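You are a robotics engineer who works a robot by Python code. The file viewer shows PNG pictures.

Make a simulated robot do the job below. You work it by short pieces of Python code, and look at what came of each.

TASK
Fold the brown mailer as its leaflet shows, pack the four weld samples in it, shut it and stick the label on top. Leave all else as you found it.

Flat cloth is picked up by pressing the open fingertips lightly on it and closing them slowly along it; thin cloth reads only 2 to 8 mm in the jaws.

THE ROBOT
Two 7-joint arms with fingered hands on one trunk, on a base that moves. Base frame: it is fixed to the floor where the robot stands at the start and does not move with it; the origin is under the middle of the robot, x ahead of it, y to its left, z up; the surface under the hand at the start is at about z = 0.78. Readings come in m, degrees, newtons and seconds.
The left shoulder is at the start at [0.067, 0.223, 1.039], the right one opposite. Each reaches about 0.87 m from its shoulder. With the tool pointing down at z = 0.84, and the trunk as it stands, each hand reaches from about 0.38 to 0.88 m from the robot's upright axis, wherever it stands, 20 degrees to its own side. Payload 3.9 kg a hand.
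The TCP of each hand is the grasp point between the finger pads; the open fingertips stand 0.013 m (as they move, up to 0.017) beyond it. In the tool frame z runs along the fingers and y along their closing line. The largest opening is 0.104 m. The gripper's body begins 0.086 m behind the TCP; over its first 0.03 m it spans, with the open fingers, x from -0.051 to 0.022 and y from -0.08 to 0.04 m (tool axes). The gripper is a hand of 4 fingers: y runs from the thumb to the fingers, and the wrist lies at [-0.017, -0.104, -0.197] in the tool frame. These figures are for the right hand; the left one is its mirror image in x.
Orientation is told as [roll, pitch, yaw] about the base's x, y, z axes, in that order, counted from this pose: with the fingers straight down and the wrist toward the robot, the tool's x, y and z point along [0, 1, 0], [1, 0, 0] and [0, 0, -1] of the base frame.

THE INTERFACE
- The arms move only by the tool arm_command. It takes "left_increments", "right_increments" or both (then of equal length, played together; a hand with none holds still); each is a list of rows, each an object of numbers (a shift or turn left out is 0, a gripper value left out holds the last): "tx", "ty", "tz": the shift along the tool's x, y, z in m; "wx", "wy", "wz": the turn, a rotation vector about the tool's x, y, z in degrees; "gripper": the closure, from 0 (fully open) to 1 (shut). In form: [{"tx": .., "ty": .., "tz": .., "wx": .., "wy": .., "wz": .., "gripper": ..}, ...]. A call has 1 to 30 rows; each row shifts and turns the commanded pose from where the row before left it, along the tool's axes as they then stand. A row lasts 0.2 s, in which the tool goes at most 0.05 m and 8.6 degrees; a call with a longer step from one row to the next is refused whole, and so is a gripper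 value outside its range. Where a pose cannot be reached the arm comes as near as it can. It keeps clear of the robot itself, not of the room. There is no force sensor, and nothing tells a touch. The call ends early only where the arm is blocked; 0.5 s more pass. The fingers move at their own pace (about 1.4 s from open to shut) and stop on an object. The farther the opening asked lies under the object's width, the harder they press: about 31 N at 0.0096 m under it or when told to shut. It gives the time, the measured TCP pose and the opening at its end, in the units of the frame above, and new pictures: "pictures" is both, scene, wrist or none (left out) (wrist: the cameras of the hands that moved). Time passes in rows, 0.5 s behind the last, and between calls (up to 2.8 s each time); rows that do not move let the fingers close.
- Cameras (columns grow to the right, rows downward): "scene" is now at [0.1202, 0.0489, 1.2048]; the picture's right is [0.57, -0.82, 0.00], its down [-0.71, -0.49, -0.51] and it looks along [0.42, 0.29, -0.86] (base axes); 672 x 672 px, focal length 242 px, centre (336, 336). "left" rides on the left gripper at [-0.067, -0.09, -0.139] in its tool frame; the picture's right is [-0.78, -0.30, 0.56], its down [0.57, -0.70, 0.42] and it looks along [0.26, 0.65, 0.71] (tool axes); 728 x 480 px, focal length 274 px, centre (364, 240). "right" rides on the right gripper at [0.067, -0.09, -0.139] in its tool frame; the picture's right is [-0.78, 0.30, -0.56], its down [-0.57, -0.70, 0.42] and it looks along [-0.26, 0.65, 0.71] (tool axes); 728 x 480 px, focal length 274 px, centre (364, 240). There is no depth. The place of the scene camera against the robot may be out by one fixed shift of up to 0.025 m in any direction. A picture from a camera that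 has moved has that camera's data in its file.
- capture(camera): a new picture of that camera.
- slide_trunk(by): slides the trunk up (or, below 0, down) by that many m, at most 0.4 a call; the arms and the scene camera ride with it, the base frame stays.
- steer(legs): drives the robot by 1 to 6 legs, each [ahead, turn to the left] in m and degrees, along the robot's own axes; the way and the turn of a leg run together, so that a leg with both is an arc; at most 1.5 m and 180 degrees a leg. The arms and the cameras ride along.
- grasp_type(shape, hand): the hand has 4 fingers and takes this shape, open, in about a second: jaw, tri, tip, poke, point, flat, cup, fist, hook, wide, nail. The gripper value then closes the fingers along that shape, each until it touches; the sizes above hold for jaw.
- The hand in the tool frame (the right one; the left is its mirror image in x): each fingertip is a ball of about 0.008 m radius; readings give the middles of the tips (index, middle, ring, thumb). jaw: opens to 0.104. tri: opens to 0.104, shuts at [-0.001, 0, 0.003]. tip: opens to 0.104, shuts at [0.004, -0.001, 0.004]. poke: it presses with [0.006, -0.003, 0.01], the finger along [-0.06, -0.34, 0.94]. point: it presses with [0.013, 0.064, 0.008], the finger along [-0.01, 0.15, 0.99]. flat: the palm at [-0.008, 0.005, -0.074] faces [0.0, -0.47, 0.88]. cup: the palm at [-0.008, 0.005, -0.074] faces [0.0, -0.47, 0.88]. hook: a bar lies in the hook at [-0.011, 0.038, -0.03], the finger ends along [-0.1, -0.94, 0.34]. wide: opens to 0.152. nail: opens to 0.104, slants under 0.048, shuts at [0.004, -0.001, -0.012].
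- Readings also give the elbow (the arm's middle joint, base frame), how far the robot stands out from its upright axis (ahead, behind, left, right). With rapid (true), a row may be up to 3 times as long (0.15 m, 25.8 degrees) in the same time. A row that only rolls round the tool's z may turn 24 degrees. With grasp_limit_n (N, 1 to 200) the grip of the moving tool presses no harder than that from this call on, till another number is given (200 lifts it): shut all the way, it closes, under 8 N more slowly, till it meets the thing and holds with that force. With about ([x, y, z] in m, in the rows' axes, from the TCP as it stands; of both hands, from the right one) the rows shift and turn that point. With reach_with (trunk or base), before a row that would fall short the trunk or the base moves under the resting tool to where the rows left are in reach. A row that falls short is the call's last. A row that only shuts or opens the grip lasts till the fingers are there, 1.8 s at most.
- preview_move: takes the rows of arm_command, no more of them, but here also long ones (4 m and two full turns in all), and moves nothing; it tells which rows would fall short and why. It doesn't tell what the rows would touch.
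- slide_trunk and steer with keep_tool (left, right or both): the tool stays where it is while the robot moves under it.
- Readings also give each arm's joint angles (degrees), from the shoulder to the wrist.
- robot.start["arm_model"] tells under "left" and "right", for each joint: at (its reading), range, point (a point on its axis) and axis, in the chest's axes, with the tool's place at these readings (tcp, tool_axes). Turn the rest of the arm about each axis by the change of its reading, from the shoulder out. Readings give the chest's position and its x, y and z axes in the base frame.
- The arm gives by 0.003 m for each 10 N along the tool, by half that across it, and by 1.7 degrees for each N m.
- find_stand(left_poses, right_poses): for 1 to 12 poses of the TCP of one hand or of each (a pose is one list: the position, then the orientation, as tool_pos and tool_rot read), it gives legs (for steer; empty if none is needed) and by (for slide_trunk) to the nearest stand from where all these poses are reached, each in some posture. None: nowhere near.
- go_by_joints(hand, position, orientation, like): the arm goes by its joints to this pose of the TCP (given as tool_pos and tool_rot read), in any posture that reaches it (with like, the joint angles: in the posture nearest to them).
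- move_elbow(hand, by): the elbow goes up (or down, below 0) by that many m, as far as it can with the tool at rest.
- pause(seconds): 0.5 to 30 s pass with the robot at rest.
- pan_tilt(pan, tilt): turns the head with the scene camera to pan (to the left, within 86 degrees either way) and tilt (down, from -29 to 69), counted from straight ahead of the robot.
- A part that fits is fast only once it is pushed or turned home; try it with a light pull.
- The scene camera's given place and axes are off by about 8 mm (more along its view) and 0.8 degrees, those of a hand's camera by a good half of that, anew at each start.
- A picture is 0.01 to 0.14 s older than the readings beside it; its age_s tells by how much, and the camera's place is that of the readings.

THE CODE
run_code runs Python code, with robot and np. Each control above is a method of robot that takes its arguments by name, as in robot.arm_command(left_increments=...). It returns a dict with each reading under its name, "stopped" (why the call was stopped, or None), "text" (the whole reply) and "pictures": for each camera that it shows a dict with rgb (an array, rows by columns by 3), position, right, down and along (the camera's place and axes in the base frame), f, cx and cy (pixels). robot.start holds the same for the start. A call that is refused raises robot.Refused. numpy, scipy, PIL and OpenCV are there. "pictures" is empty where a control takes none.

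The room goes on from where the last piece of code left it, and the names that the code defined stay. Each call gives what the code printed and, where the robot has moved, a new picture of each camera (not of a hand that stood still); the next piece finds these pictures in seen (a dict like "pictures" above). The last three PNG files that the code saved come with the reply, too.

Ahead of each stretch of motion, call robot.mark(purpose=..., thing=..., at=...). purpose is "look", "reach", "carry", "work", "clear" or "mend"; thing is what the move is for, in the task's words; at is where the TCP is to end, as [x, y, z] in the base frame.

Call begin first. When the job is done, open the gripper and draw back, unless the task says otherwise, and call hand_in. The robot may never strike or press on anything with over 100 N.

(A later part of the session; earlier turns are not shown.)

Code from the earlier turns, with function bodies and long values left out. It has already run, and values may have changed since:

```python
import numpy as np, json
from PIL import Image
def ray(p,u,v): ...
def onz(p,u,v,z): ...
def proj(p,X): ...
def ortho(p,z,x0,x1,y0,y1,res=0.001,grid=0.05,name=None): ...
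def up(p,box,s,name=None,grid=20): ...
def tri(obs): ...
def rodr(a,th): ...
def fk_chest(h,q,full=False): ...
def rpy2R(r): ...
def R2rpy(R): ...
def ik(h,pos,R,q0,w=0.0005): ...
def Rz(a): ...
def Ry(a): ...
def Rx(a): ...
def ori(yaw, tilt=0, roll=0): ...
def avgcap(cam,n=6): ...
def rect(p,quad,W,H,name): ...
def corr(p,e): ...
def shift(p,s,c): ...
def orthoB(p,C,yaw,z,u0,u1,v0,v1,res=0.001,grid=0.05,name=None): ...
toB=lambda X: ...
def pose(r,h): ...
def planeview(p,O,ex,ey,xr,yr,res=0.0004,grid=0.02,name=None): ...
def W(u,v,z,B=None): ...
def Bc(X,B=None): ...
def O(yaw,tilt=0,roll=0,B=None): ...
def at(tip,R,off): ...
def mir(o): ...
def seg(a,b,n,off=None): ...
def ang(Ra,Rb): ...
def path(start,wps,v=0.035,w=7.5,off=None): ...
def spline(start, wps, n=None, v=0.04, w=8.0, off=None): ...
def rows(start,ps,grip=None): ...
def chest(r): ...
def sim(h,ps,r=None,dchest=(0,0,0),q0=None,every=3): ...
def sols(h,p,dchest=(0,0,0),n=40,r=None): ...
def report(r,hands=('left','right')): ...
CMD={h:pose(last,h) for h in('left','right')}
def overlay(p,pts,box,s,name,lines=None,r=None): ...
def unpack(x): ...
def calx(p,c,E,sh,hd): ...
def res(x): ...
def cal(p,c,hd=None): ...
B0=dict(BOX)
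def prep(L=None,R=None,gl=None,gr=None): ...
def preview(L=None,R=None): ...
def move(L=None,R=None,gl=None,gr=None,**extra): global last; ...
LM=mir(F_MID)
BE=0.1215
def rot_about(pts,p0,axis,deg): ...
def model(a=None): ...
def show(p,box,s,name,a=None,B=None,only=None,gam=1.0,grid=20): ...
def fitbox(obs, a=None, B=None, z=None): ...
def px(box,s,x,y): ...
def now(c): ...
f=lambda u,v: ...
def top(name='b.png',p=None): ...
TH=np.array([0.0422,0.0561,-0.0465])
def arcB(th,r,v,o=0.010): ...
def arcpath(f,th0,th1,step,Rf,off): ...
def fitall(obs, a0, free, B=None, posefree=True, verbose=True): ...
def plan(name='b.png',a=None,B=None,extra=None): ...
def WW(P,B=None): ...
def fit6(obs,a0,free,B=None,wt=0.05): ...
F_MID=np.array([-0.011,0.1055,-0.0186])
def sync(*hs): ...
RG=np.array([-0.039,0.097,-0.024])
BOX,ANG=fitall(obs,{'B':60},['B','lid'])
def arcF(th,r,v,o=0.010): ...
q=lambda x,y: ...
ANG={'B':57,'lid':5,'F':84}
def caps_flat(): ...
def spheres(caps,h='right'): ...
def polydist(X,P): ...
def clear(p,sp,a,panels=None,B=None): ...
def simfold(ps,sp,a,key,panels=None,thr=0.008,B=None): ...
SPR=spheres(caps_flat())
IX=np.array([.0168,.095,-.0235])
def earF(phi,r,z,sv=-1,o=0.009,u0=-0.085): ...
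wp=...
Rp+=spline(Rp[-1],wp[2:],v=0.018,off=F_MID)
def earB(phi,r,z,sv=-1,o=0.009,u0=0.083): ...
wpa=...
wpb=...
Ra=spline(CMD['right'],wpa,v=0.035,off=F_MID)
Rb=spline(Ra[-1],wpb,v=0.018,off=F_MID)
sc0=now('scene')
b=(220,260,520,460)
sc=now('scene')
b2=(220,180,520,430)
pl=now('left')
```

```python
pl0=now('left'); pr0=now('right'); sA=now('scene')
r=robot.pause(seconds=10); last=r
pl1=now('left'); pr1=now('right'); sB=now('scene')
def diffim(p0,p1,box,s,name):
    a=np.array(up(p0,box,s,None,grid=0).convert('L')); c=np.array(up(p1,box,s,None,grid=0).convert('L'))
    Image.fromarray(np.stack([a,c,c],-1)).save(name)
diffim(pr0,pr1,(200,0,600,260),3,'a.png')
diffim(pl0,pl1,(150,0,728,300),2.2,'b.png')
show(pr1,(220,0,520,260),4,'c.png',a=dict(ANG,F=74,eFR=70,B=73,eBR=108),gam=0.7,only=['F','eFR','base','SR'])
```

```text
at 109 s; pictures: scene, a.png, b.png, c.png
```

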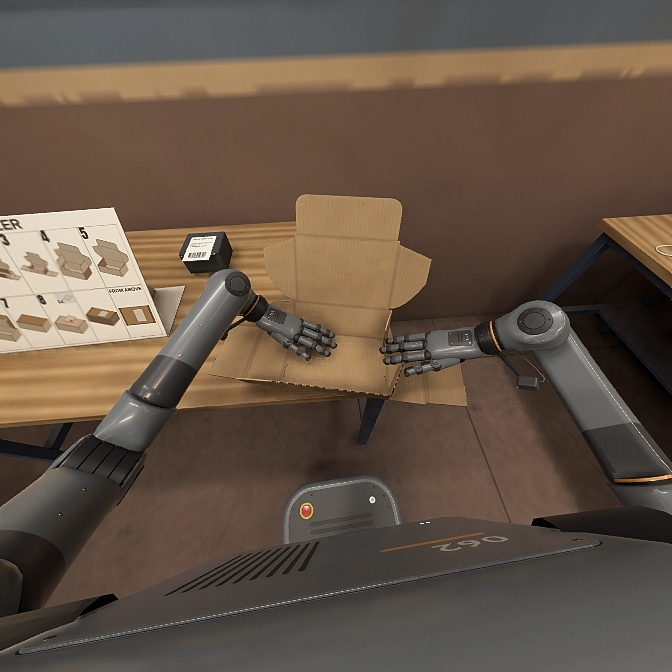

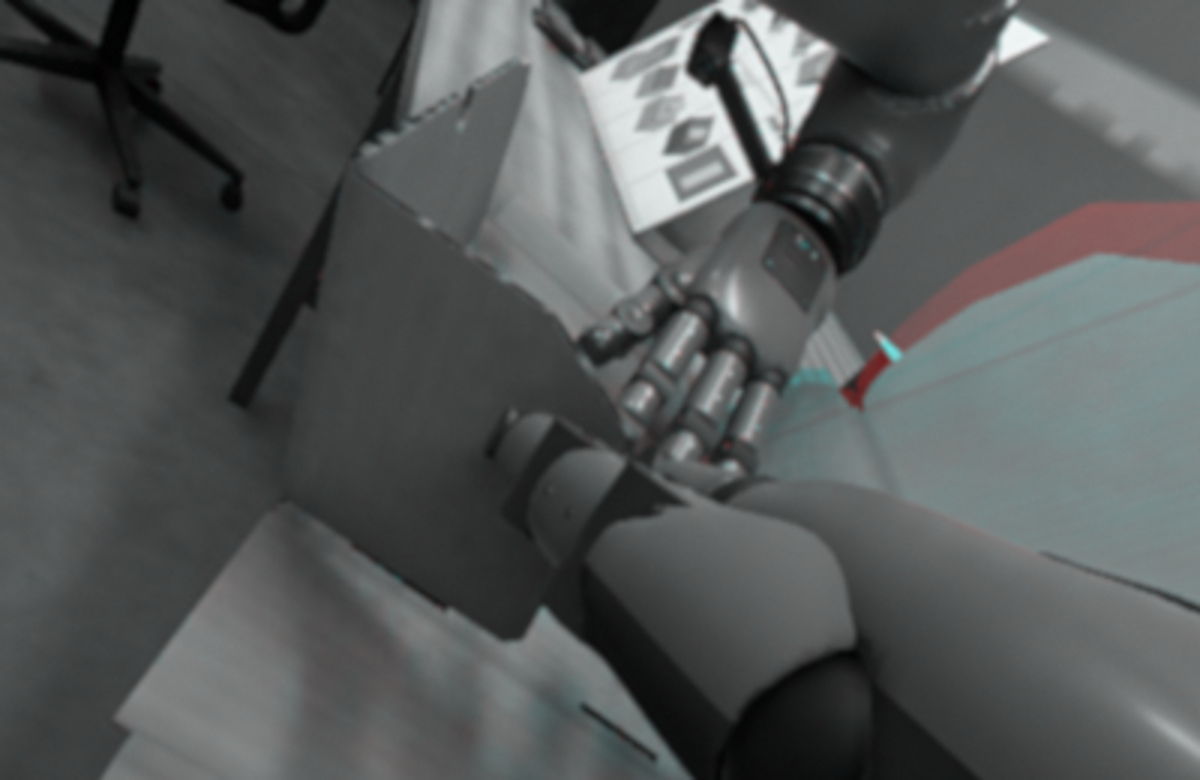

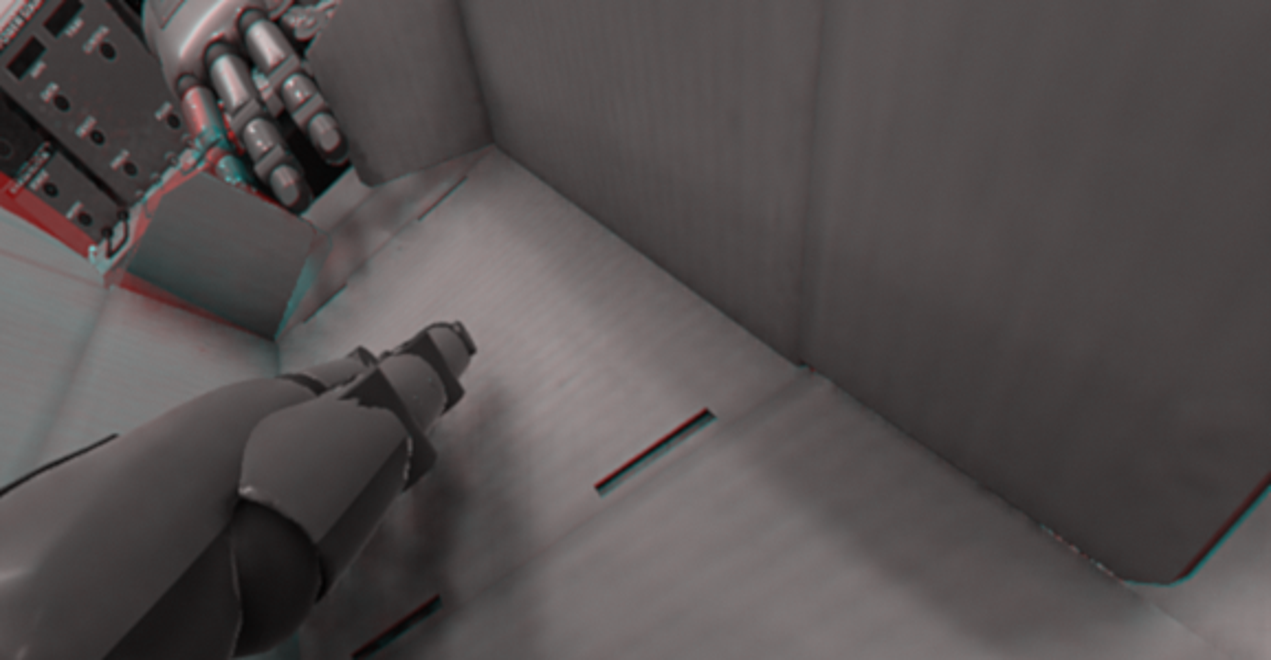

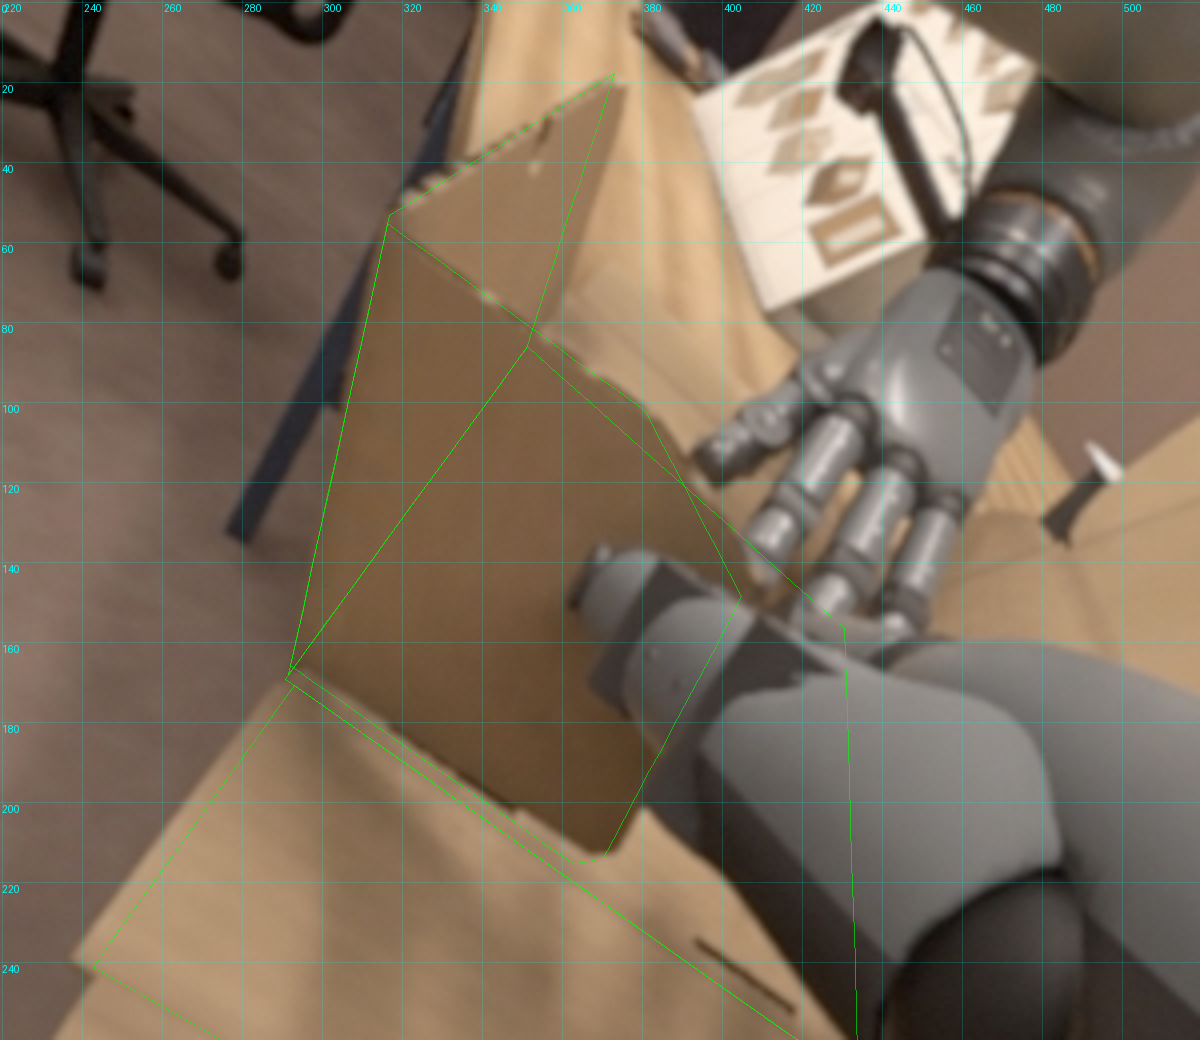

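```python
ANG={'B':66,'lid':5,'F':74,'eFR':70,'eBR':105}
report(last)
show(sB,(300,280,460,420),7,'a.png',a=ANG)
show(pl1,(170,0,330,170),6,'b.png',gam=0.7)
```

```text
t 108.4 stopped None
left err mm [ 3.1 -4.2 12.7] deg 5.2 w 0.0 q [ 27.  27. -28.  95.  77. -90. -64.]
   tips(box mm) [[14, 24, 11], [41, 12, 7], [69, 21, 9], [-11, 65, 31]] tool [[-16.4, 94.8, -24.2], [10.9, 106.3, -20.2], [38.7, 96.8, -23.6], [-42.8, 55.7, -46.8]]
right err mm [-0.1  1.3  0.1] deg 0.2 w 0.0 q [-17.  39.   8. 113. -98.  79. 111.]
   tips(box mm) [[-13, -115, 54], [14, -105, 50], [42, -116, 53], [-42, -154, 72]] tool [[15.6, 95.0, -24.0], [-10.1, 106.2, -18.7], [-38.8, 96.9, -22.9], [41.9, 56.4, -47.6]]
at 109 s; pictures: a.png, b.png
```

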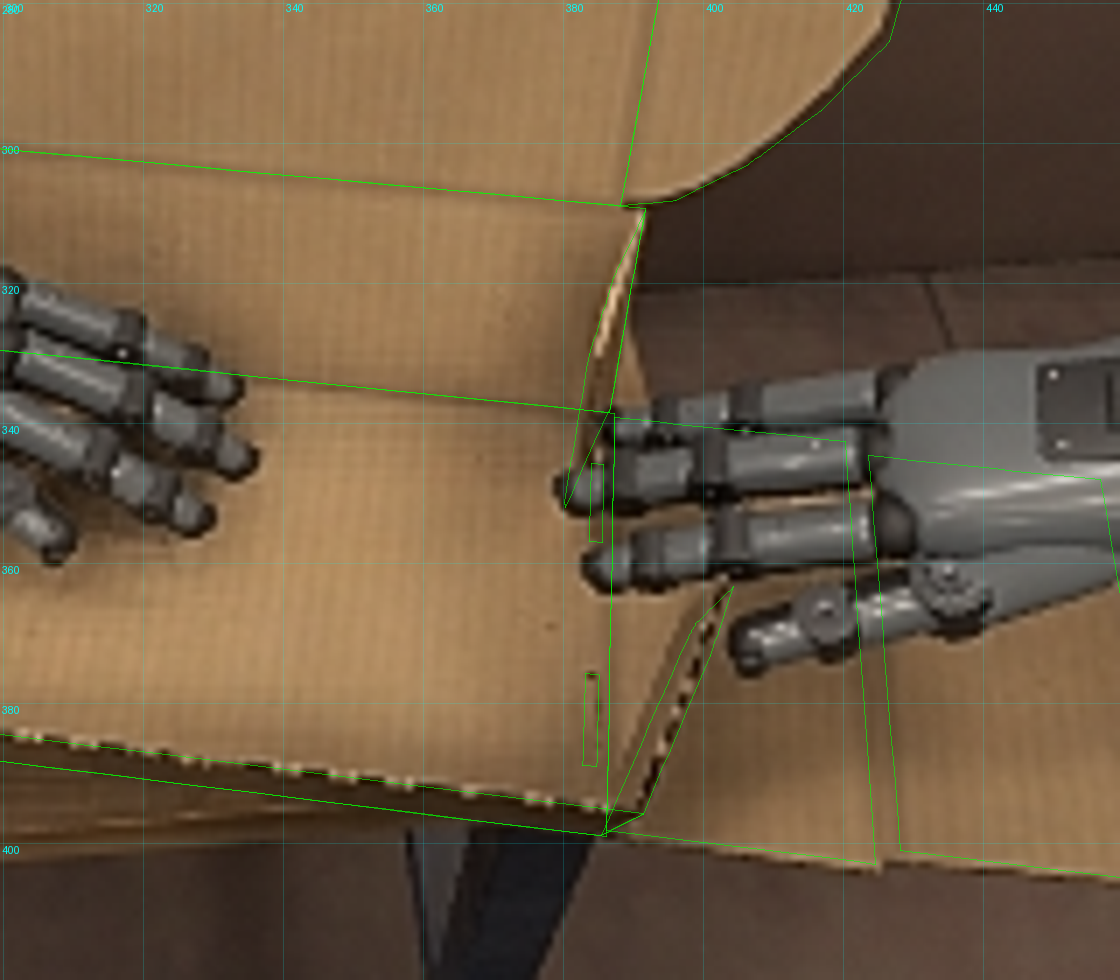

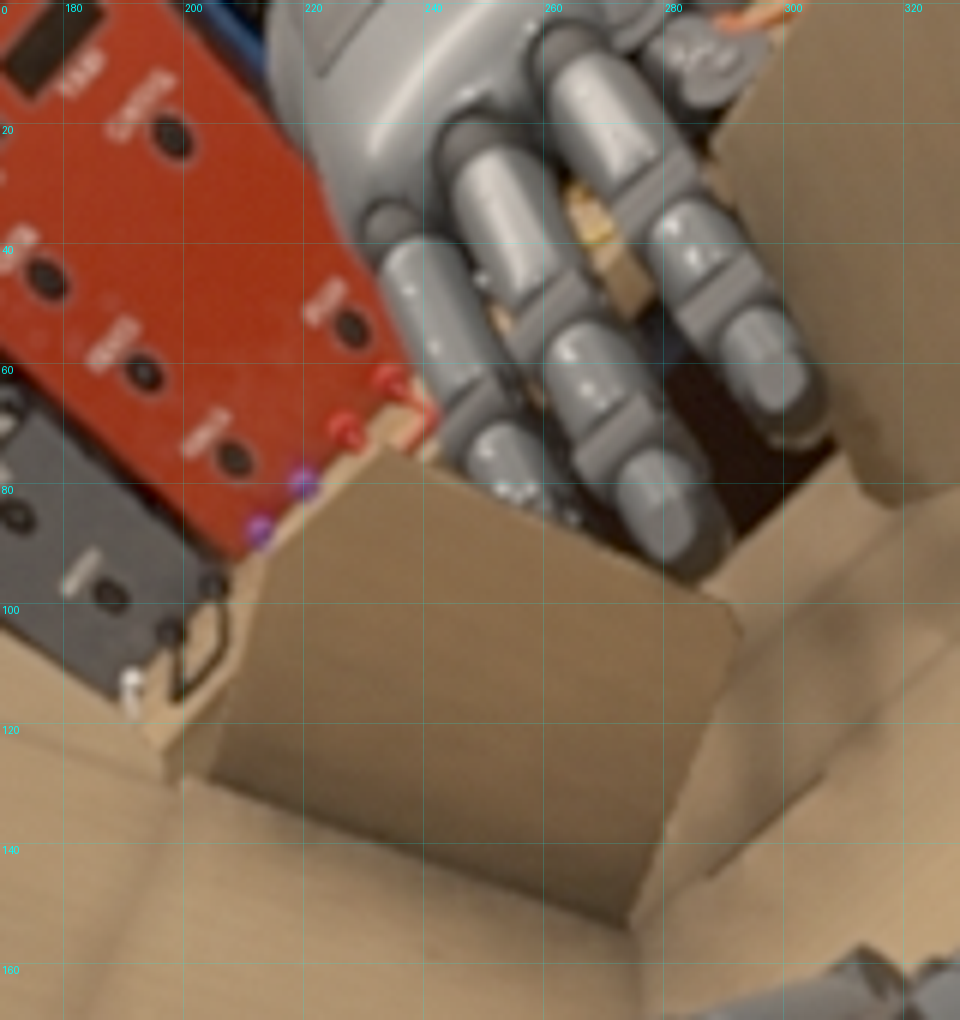

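```python
import inspect
print(BOX, B0, ANG)
print(F_MID,IX,RG,TH,LM)
ps_={c:now(c) for c in ['scene','left','right']}
show(ps_['scene'],(0,0,672,672),1.5,'s.png',a=ANG,grid=0)
show(ps_['left'],(0,0,728,480),1.4,'l.png',a=ANG,grid=0)
show(ps_['right'],(0,0,728,480),1.4,'r.png',a=ANG,grid=0)
```

```text
{'C': array([0.29562098, 0.08635203, 0.78098793]), 'yaw': np.float64(0.4921725692036165)} {'C': array([0.34312216, 0.19538384, 0.78098793]), 'yaw': np.float64(16.728397035597848)} {'B': 66, 'lid': 5, 'F': 74, 'eFR': 70, 'eBR': 105}
[-0.011   0.1055 -0.0186] [ 0.0168  0.095  -0.0235] [-0.039  0.097 -0.024] [ 0.0422  0.0561 -0.0465] [ 0.011   0.105  -0.0175]
at 109 s; pictures: s.png, l.png, r.png
```

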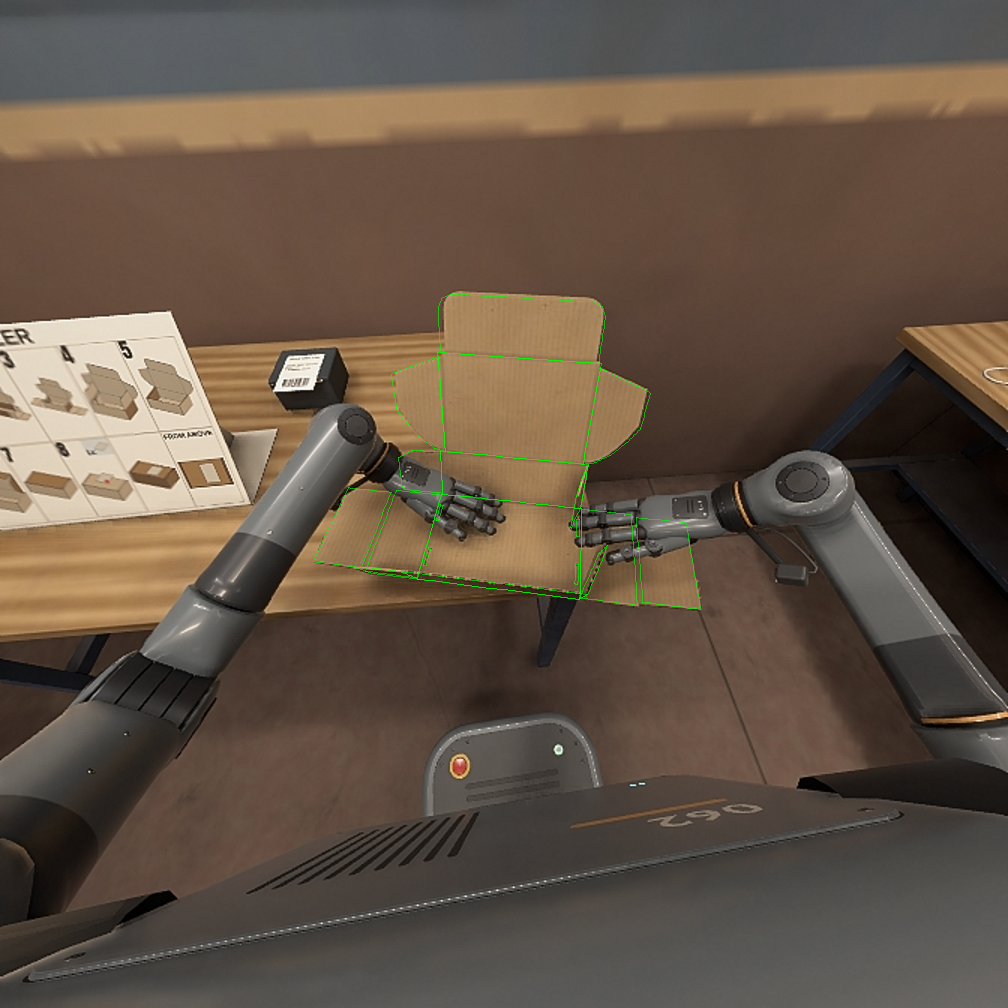

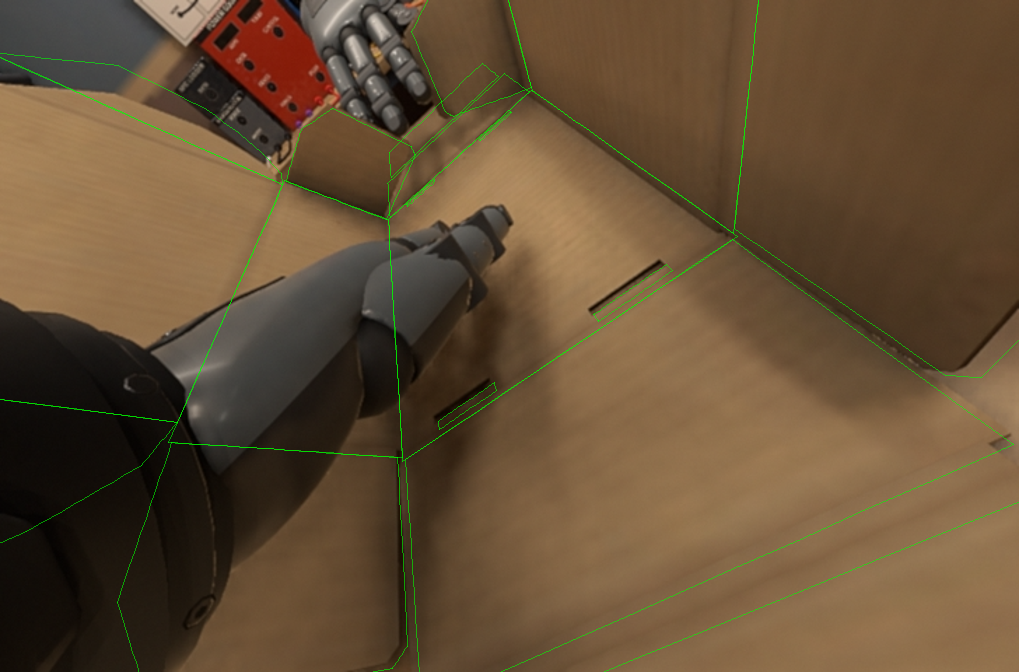

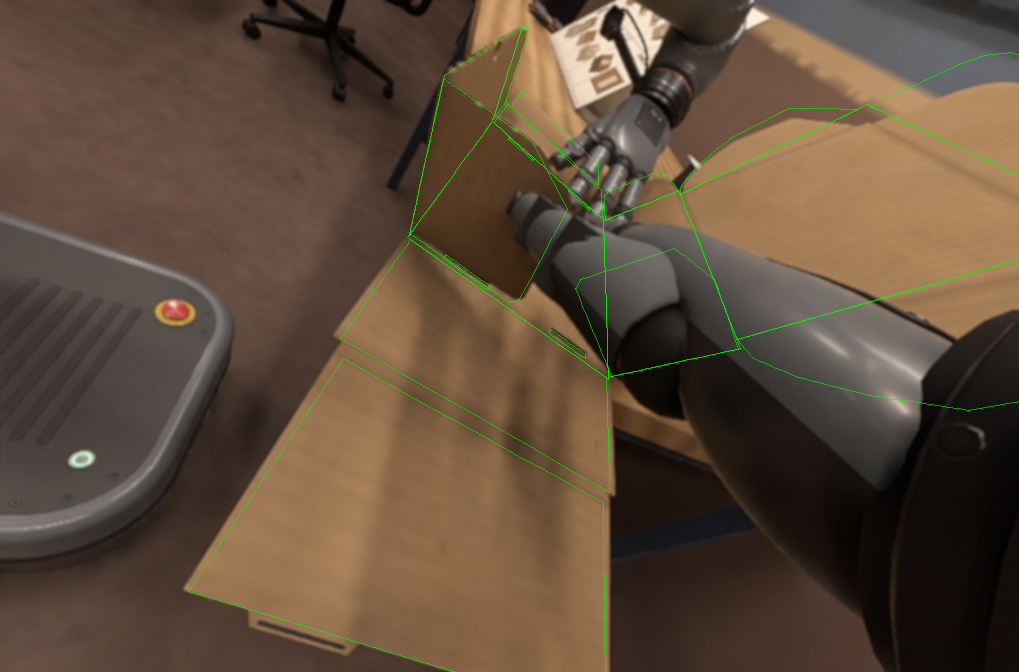

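```python
from scipy.optimize import minimize
def settle(p,sp,a,rest,stiff,panels,B=None,wpen=3e7):
    keys=list(rest); X=Bc(p[0]+sp[0]@p[1].T,B)
    def E(x):
        aa=dict(a); aa.update(zip(keys,x)); M=model(aa); e=sum(stiff[k]*(aa[k]-rest[k])**2 for k in keys)/100
        for k in panels:
            d=polydist(X,M[k])-sp[1]-0.001; e+=wpen*(np.minimum(d,0)**2).sum()
        return e
    s=minimize(E,[a[k] for k in keys],method='Nelder-Mead',options=dict(xatol=.2,fatol=.01,initial_simplex=np.array([a[k] for k in keys])+np.vstack([np.zeros(len(keys)),1.5*np.eye(len(keys))])))
    aa=dict(a); aa.update(zip(keys,s.x)); return aa
def simq(ps,sp,a,groups,start,sub=5,thr=0.006):
    a=dict(a); prev=start
    for i,p in enumerate(ps):
        for pp in seg(prev,p,sub):
            for rest,stiff,panels in groups: a=settle(pp,sp,a,rest,stiff,panels)
        prev=p; c=clear(p,sp,a)
        print(i,{k:round(a[k]) for g in groups for k in g[0]},{k:(int(d*1000),str(w)) for k,(d,w) in c.items() if d<thr})
    return a
GB=({'B':60,'eBR':60},{'B':3,'eBR':1},['eBR','B']); GF=({'F':80,'eFR':70},{'F':3,'eFR':1},['eFR','F'])
print(np.round(Bc(CMD['right'][0]+CMD['right'][1]@F_MID),4))
a0=dict(ANG)
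for tip,R in [((0.012,-0.02,0.03),O(90,8,0)),((0.018,-0.02,0.025),O(90,12,0))]:
    ps=path(CMD['right'],[at(W(*tip),R,F_MID)],v=0.012)
    simq(ps,SPR,a0,[GB,GF],CMD['right']); print()
```

```text
[ 0.0149 -0.1066  0.0498]
0 {'B': 57, 'eBR': 112, 'F': 75, 'eFR': 76} {'eFR': (0, 'idx'), 'eBR': (0, 'ring')}
1 {'B': 55, 'eBR': 121, 'F': 70, 'eFR': 86} {'eFR': (0, 'idx'), 'eBR': (0, 'ring')}
2 {'B': 56, 'eBR': 130, 'F': 69, 'eFR': 96} {'eFR': (0, 'th'), 'eBR': (0, 'ring')}
3 {'B': 56, 'eBR': 137, 'F': 71, 'eFR': 106} {'eFR': (0, 'idx'), 'eBR': (0, 'ring')}
4 {'B': 53, 'eBR': 139, 'F': 74, 'eFR': 117} {'eFR': (0, 'th'), 'eBR': (0, 'ring')}
5 {'B': 49, 'eBR': 135, 'F': 73, 'eFR': 126} {'eFR': (0, 'th'), 'eBR': (0, 'ring')}
6 {'B': 52, 'eBR': 133, 'F': 72, 'eFR': 133} {'eFR': (0, 'th'), 'eBR': (0, 'ring')}
7 {'B': 53, 'eBR': 131, 'F': 71, 'eFR': 139} {'eFR': (0, 'th'), 'eBR': (0, 'ring')}

0 {'B': 58, 'eBR': 112, 'F': 76, 'eFR': 75} {'eFR': (0, 'idx'), 'eBR': (0, 'ring')}
1 {'B': 57, 'eBR': 122, 'F': 72, 'eFR': 85} {'eFR': (0, 'th'), 'eBR': (0, 'ring')}
2 {'B': 56, 'eBR': 131, 'F': 71, 'eFR': 95} {'eFR': (0, 'idx'), 'eBR': (0, 'ring')}
3 {'B': 56, 'eBR': 139, 'F': 75, 'eFR': 106} {'eFR': (0, 'idx'), 'eBR': (0, 'ring')}
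4 {'B': 55, 'eBR': 145, 'F': 75, 'eFR': 116} {'eFR': (0, 'th'), 'eBR': (0, 'ring')}
5 {'B': 55, 'eBR': 145, 'F': 74, 'eFR': 124} {'eFR': (0, 'th'), 'eBR': (0, 'ring')}
6 {'B': 55, 'eBR': 145, 'F': 74, 'eFR': 131} {'eFR': (0, 'th'), 'eBR': (0, 'ring')}
7 {'B': 55, 'eBR': 145, 'F': 74, 'eFR': 137} {'eFR': (0, 'th'), 'eBR': (0, 'ring')}
at 109 s; pictures: none, as the robot has not moved
```

```python
tgt=at(W(0.012,-0.027,0.032),O(90,8,0),F_MID)
robot.mark(purpose='work',thing='right ears of the mailer',at=list(map(float,tgt[0])))
r=move(R=path(CMD['right'],[tgt],v=0.014))
ps_={c:now(c) for c in ['scene','left','right']}
a={'B':52,'lid':5,'F':72,'eFR':134,'eBR':133}
show(ps_['scene'],(250,180,480,420),4,'s.png',a=a,grid=20)
show(ps_['left'],(100,0,500,260),2.6,'l.png',a=a,grid=20,gam=.8)
show(ps_['right'],(200,0,728,400),2,'r.png',a=a,grid=20,gam=.8)
```

```text
t 110.3 stopped None
  >> right joints allow a turn about the tool's z of: [70.0, -360.0]
left err mm [ 3.1 -4.5 13. ] deg 5.2 w 0.0 q [ 27.  27. -28.  95.  77. -90. -64.]
   tips(box mm) [[14, 23, 11], [42, 11, 6], [69, 21, 9], [-11, 65, 31]] tool [[-16.4, 94.8, -24.2], [11.3, 106.8, -19.3], [38.7, 96.8, -23.6], [-42.8, 55.7, -46.8]]
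right err mm [-0.   0.1  0.1] deg 0.4 w 0.0 q [  -8.   35.   -3.  110. -105.   77.  115.]
   tips(box mm) [[-15, -38, 36], [11, -26, 33], [39, -33, 46], [-41, -81, 53]] tool [[15.6, 95.0, -24.0], [-10.1, 106.2, -18.7], [-38.8, 101.4, -32.6], [42.0, 55.3, -46.4]]
at 110 s; pictures: scene, right, s.png, l.png, r.png
```

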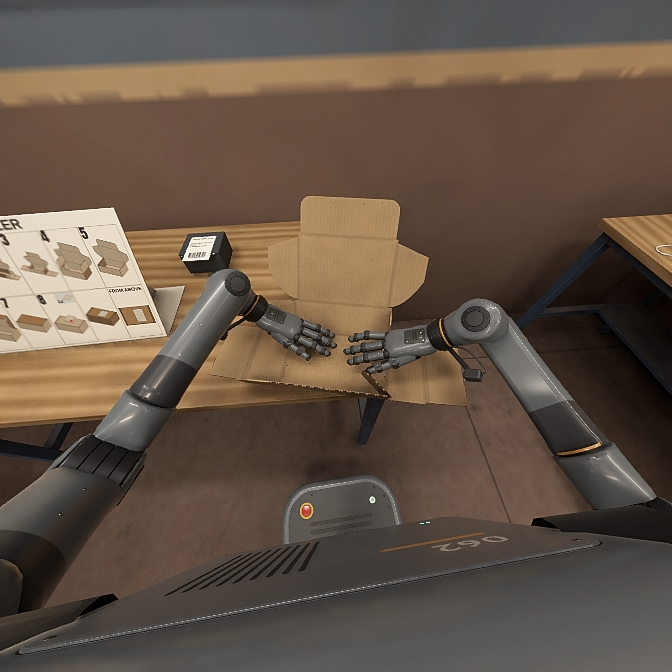

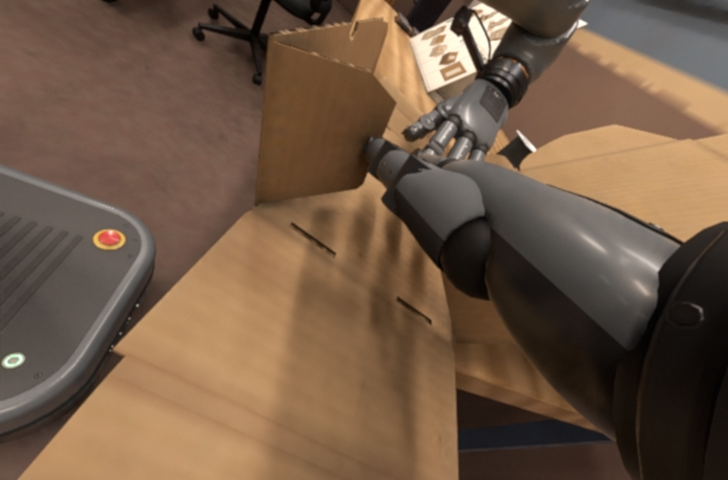

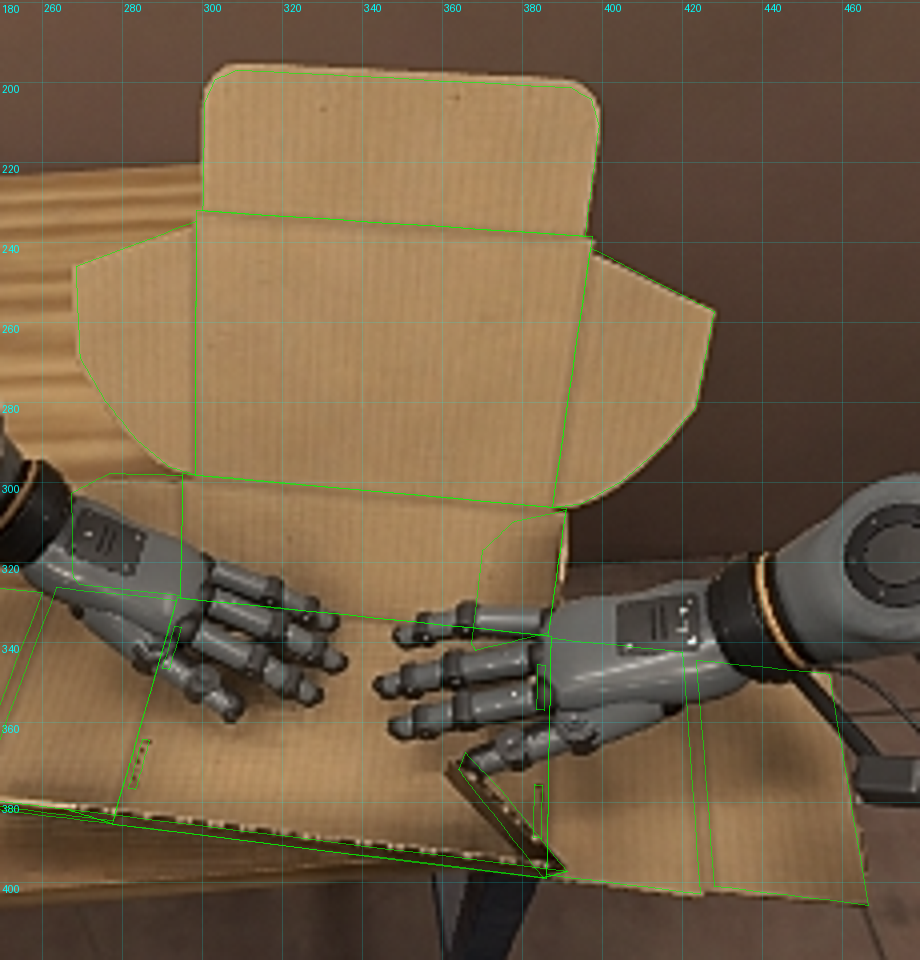

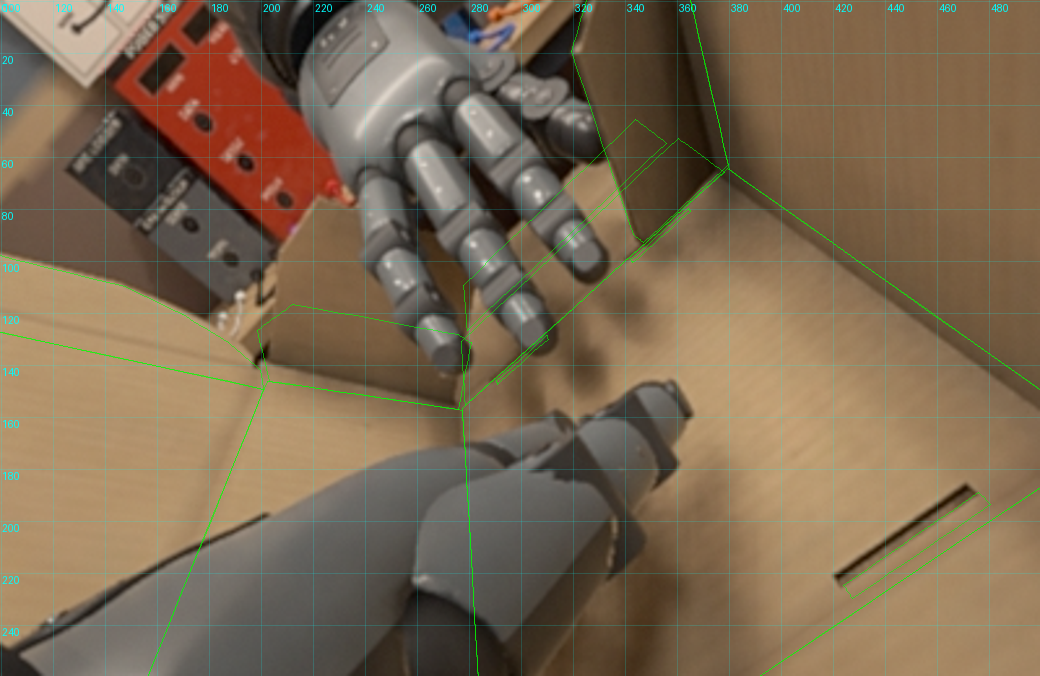

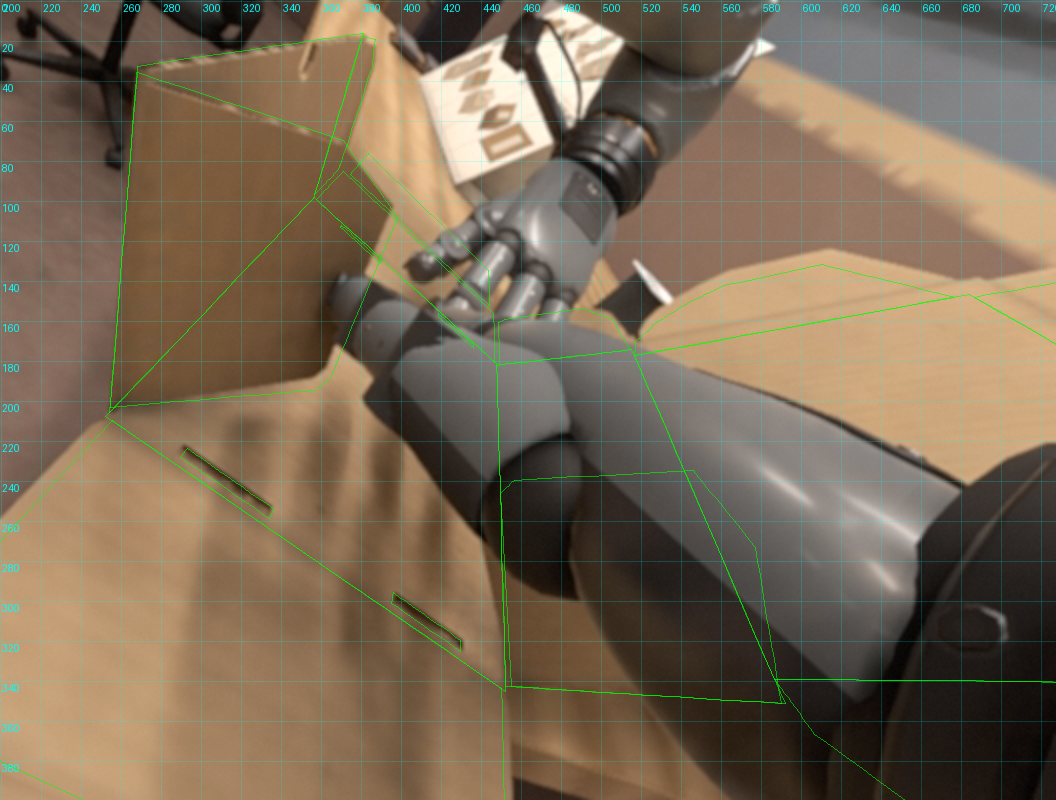

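```python
a={'B':52,'lid':5,'F':72,'eFR':134,'eBR':92}
show(ps_['left'],(180,20,340,180),6,'l.png',a=a,grid=20,gam=.6,only=['eBR','B'])
show(ps_['scene'],(340,290,420,370),11,'s.png',a=a,grid=10,gam=.8,only=['eBR'])
print(clear(CMD['right'],SPR,a,['eBR']))
```

```text
{'eBR': (np.float64(-0.008298794042026894), np.str_('palm'))}
at 110 s; pictures: l.png, s.png
```

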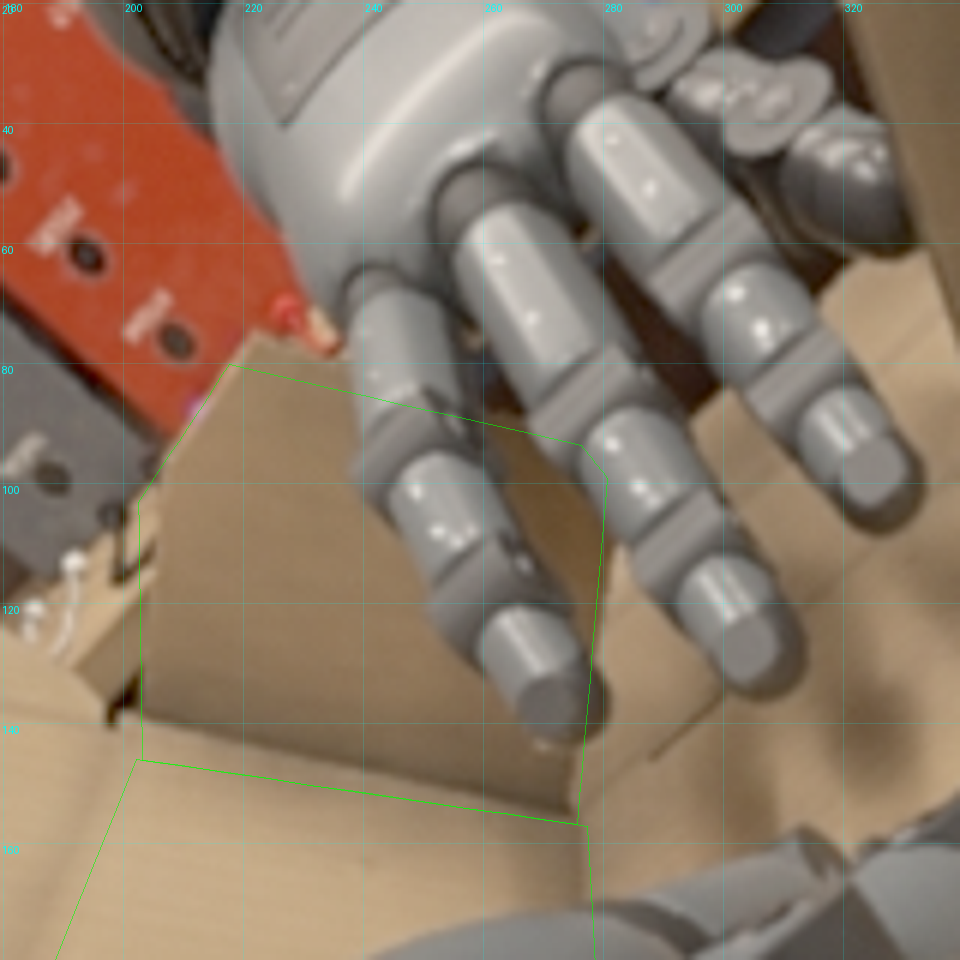

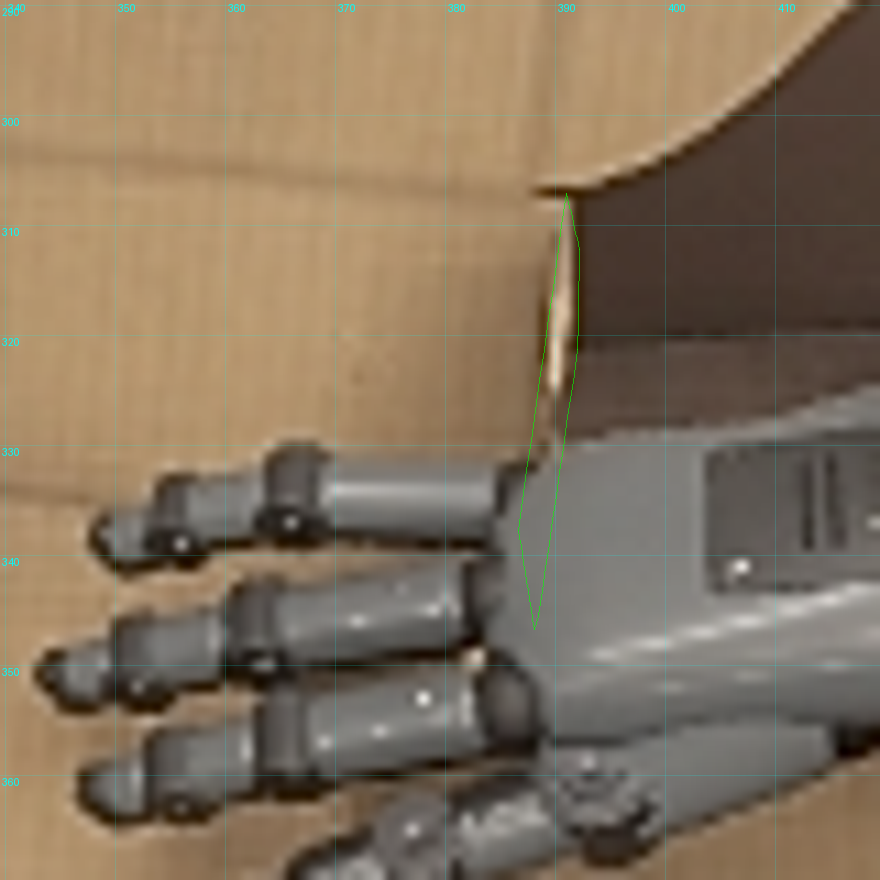

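```python
r=robot.pause(seconds=20); last=r; report(r)
ps_={c:now(c) for c in ['scene','left','right']}
a={'B':54,'lid':5,'F':72,'eFR':134,'eBR':92}
show(ps_['scene'],(250,180,480,420),4,'s.png',a=a,grid=20)
show(ps_['left'],(100,0,500,260),2.6,'l.png',a=a,grid=20,gam=.8)
```

```text
t 130.5 stopped None
left err mm [ 3.1 -4.5 13. ] deg 5.3 w 0.0 q [ 27.  27. -28.  95.  77. -90. -64.]
   tips(box mm) [[14, 23, 11], [42, 11, 6], [69, 21, 9], [-11, 65, 31]] tool [[-16.4, 94.8, -24.2], [11.3, 106.8, -19.3], [38.7, 96.8, -23.6], [-42.8, 55.7, -46.8]]
right err mm [ 0.1 -0.1  0.3] deg 0.4 w 0.0 q [  -8.   35.   -3.  110. -105.   77.  115.]
   tips(box mm) [[-15, -38, 37], [11, -27, 33], [39, -36, 38], [-39, -80, 54]] tool [[15.6, 95.0, -24.0], [-10.1, 106.2, -18.7], [-38.5, 97.5, -24.8], [40.0, 56.2, -46.9]]
at 130 s; pictures: scene, s.png, l.png
```

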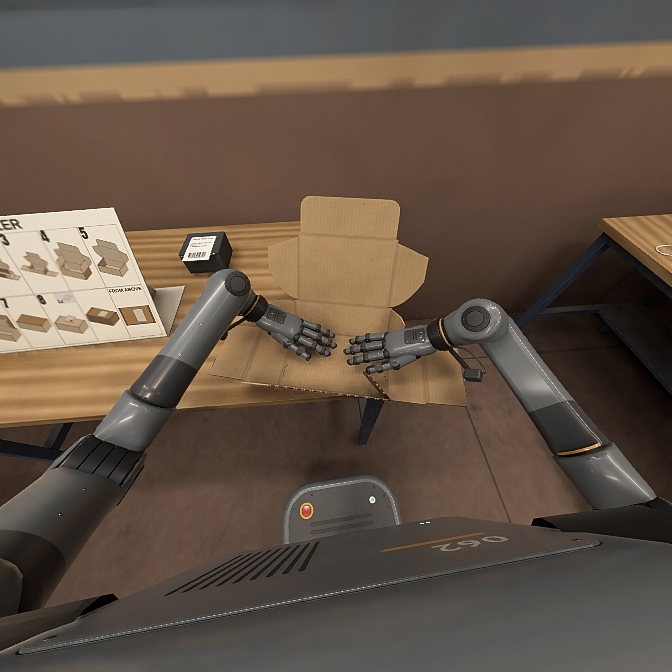

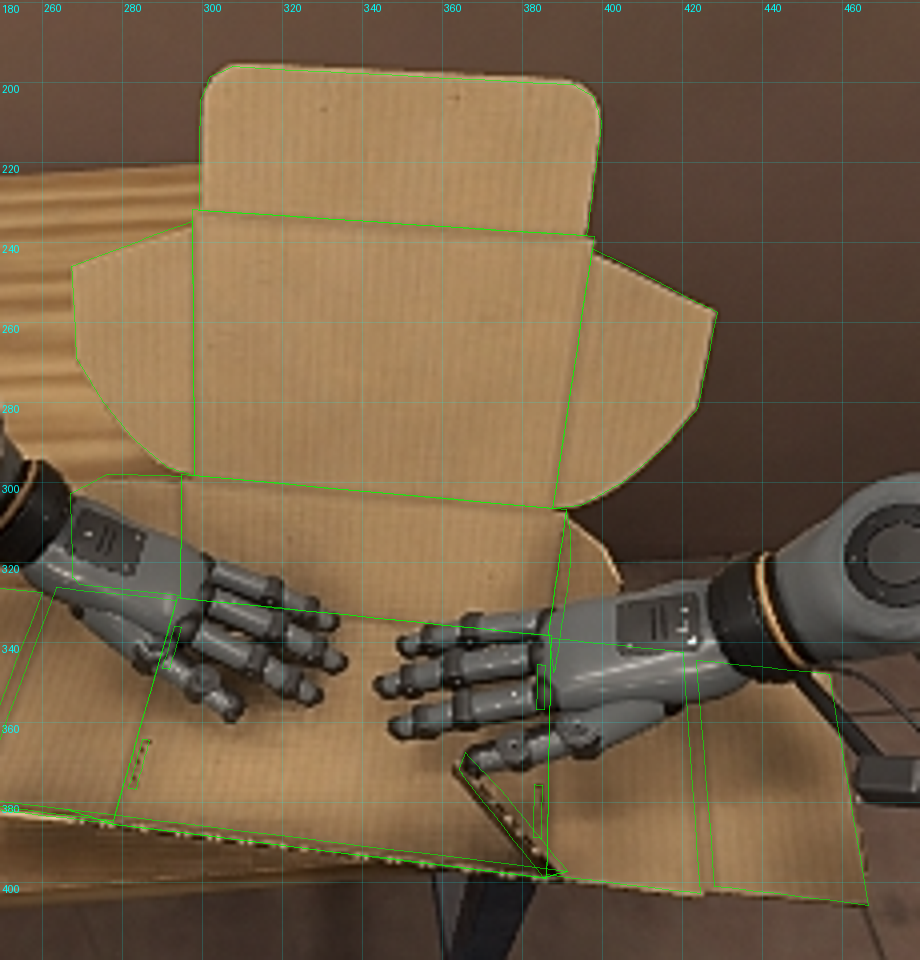

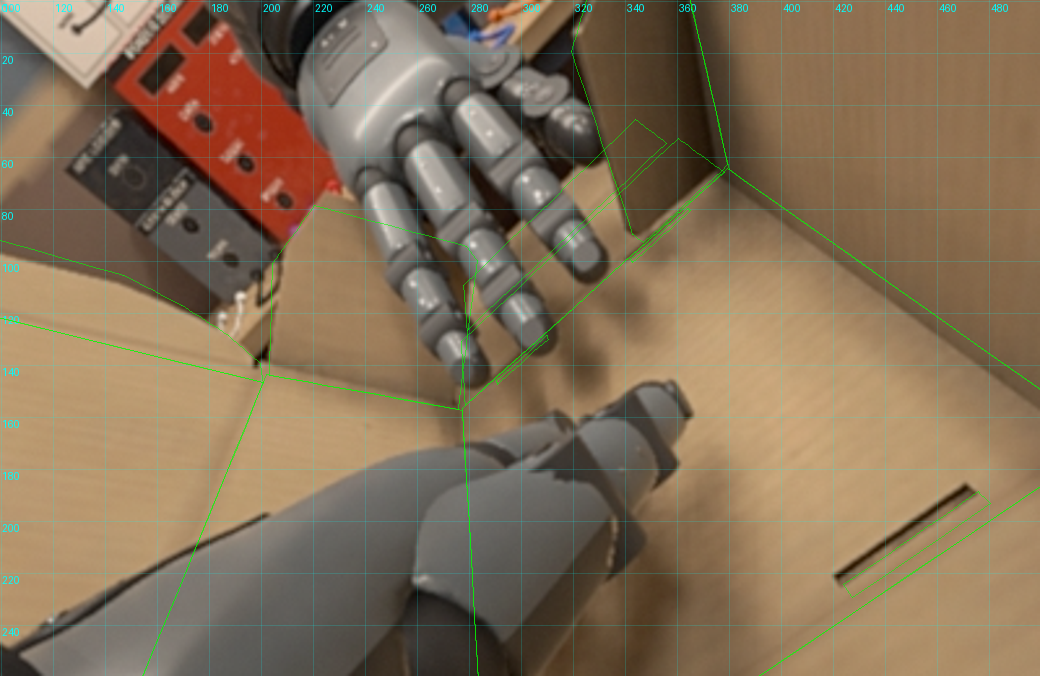

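```python
for e in (50,55,60,65,70):
    a={'B':55,'lid':5,'F':68,'eFR':132,'eBR':e}
    print(e,np.round(proj(ps_['scene'],WW(model(a)['eBR'])),1).tolist(),clear(CMD['right'],SPR,a,['eBR']))
a={'B':55,'lid':4,'F':68,'eFR':132,'eBR':60}
show(ps_['scene'],(340,290,430,410),8,'s.png',a=a,grid=10,gam=.8,only=['eBR','eFR','F'])
show(ps_['right'],(200,0,728,400),2,'r.png',a=a,grid=20,gam=.8)
```

```text
50 [[386.7, 337.7], [407.5, 347.6], [409.4, 346.4], [413.8, 323.3], [406.1, 313.7], [391.2, 307.4]] {'eBR': (np.float64(0.019942959085580532), np.str_('palm'))}
55 [[386.7, 337.7], [405.7, 348.0], [407.4, 346.8], [411.7, 323.6], [404.8, 313.9], [391.2, 307.4]] {'eBR': (np.float64(0.014868133190994053), np.str_('palm'))}
60 [[386.7, 337.7], [403.7, 348.3], [405.3, 347.1], [409.5, 323.8], [403.4, 314.0], [391.2, 307.4]] {'eBR': (np.float64(0.010156746764495225), np.str_('palm'))}
65 [[386.7, 337.7], [401.5, 348.5], [402.9, 347.4], [407.1, 323.9], [401.8, 314.1], [391.2, 307.4]] {'eBR': (np.float64(0.00568748575532974), np.str_('palm'))}
70 [[386.7, 337.7], [399.2, 348.7], [400.4, 347.5], [404.5, 324.0], [400.2, 314.1], [391.2, 307.4]] {'eBR': (np.float64(0.001727542944424342), np.str_('palm'))}
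at 130 s; pictures: s.png, r.png
```

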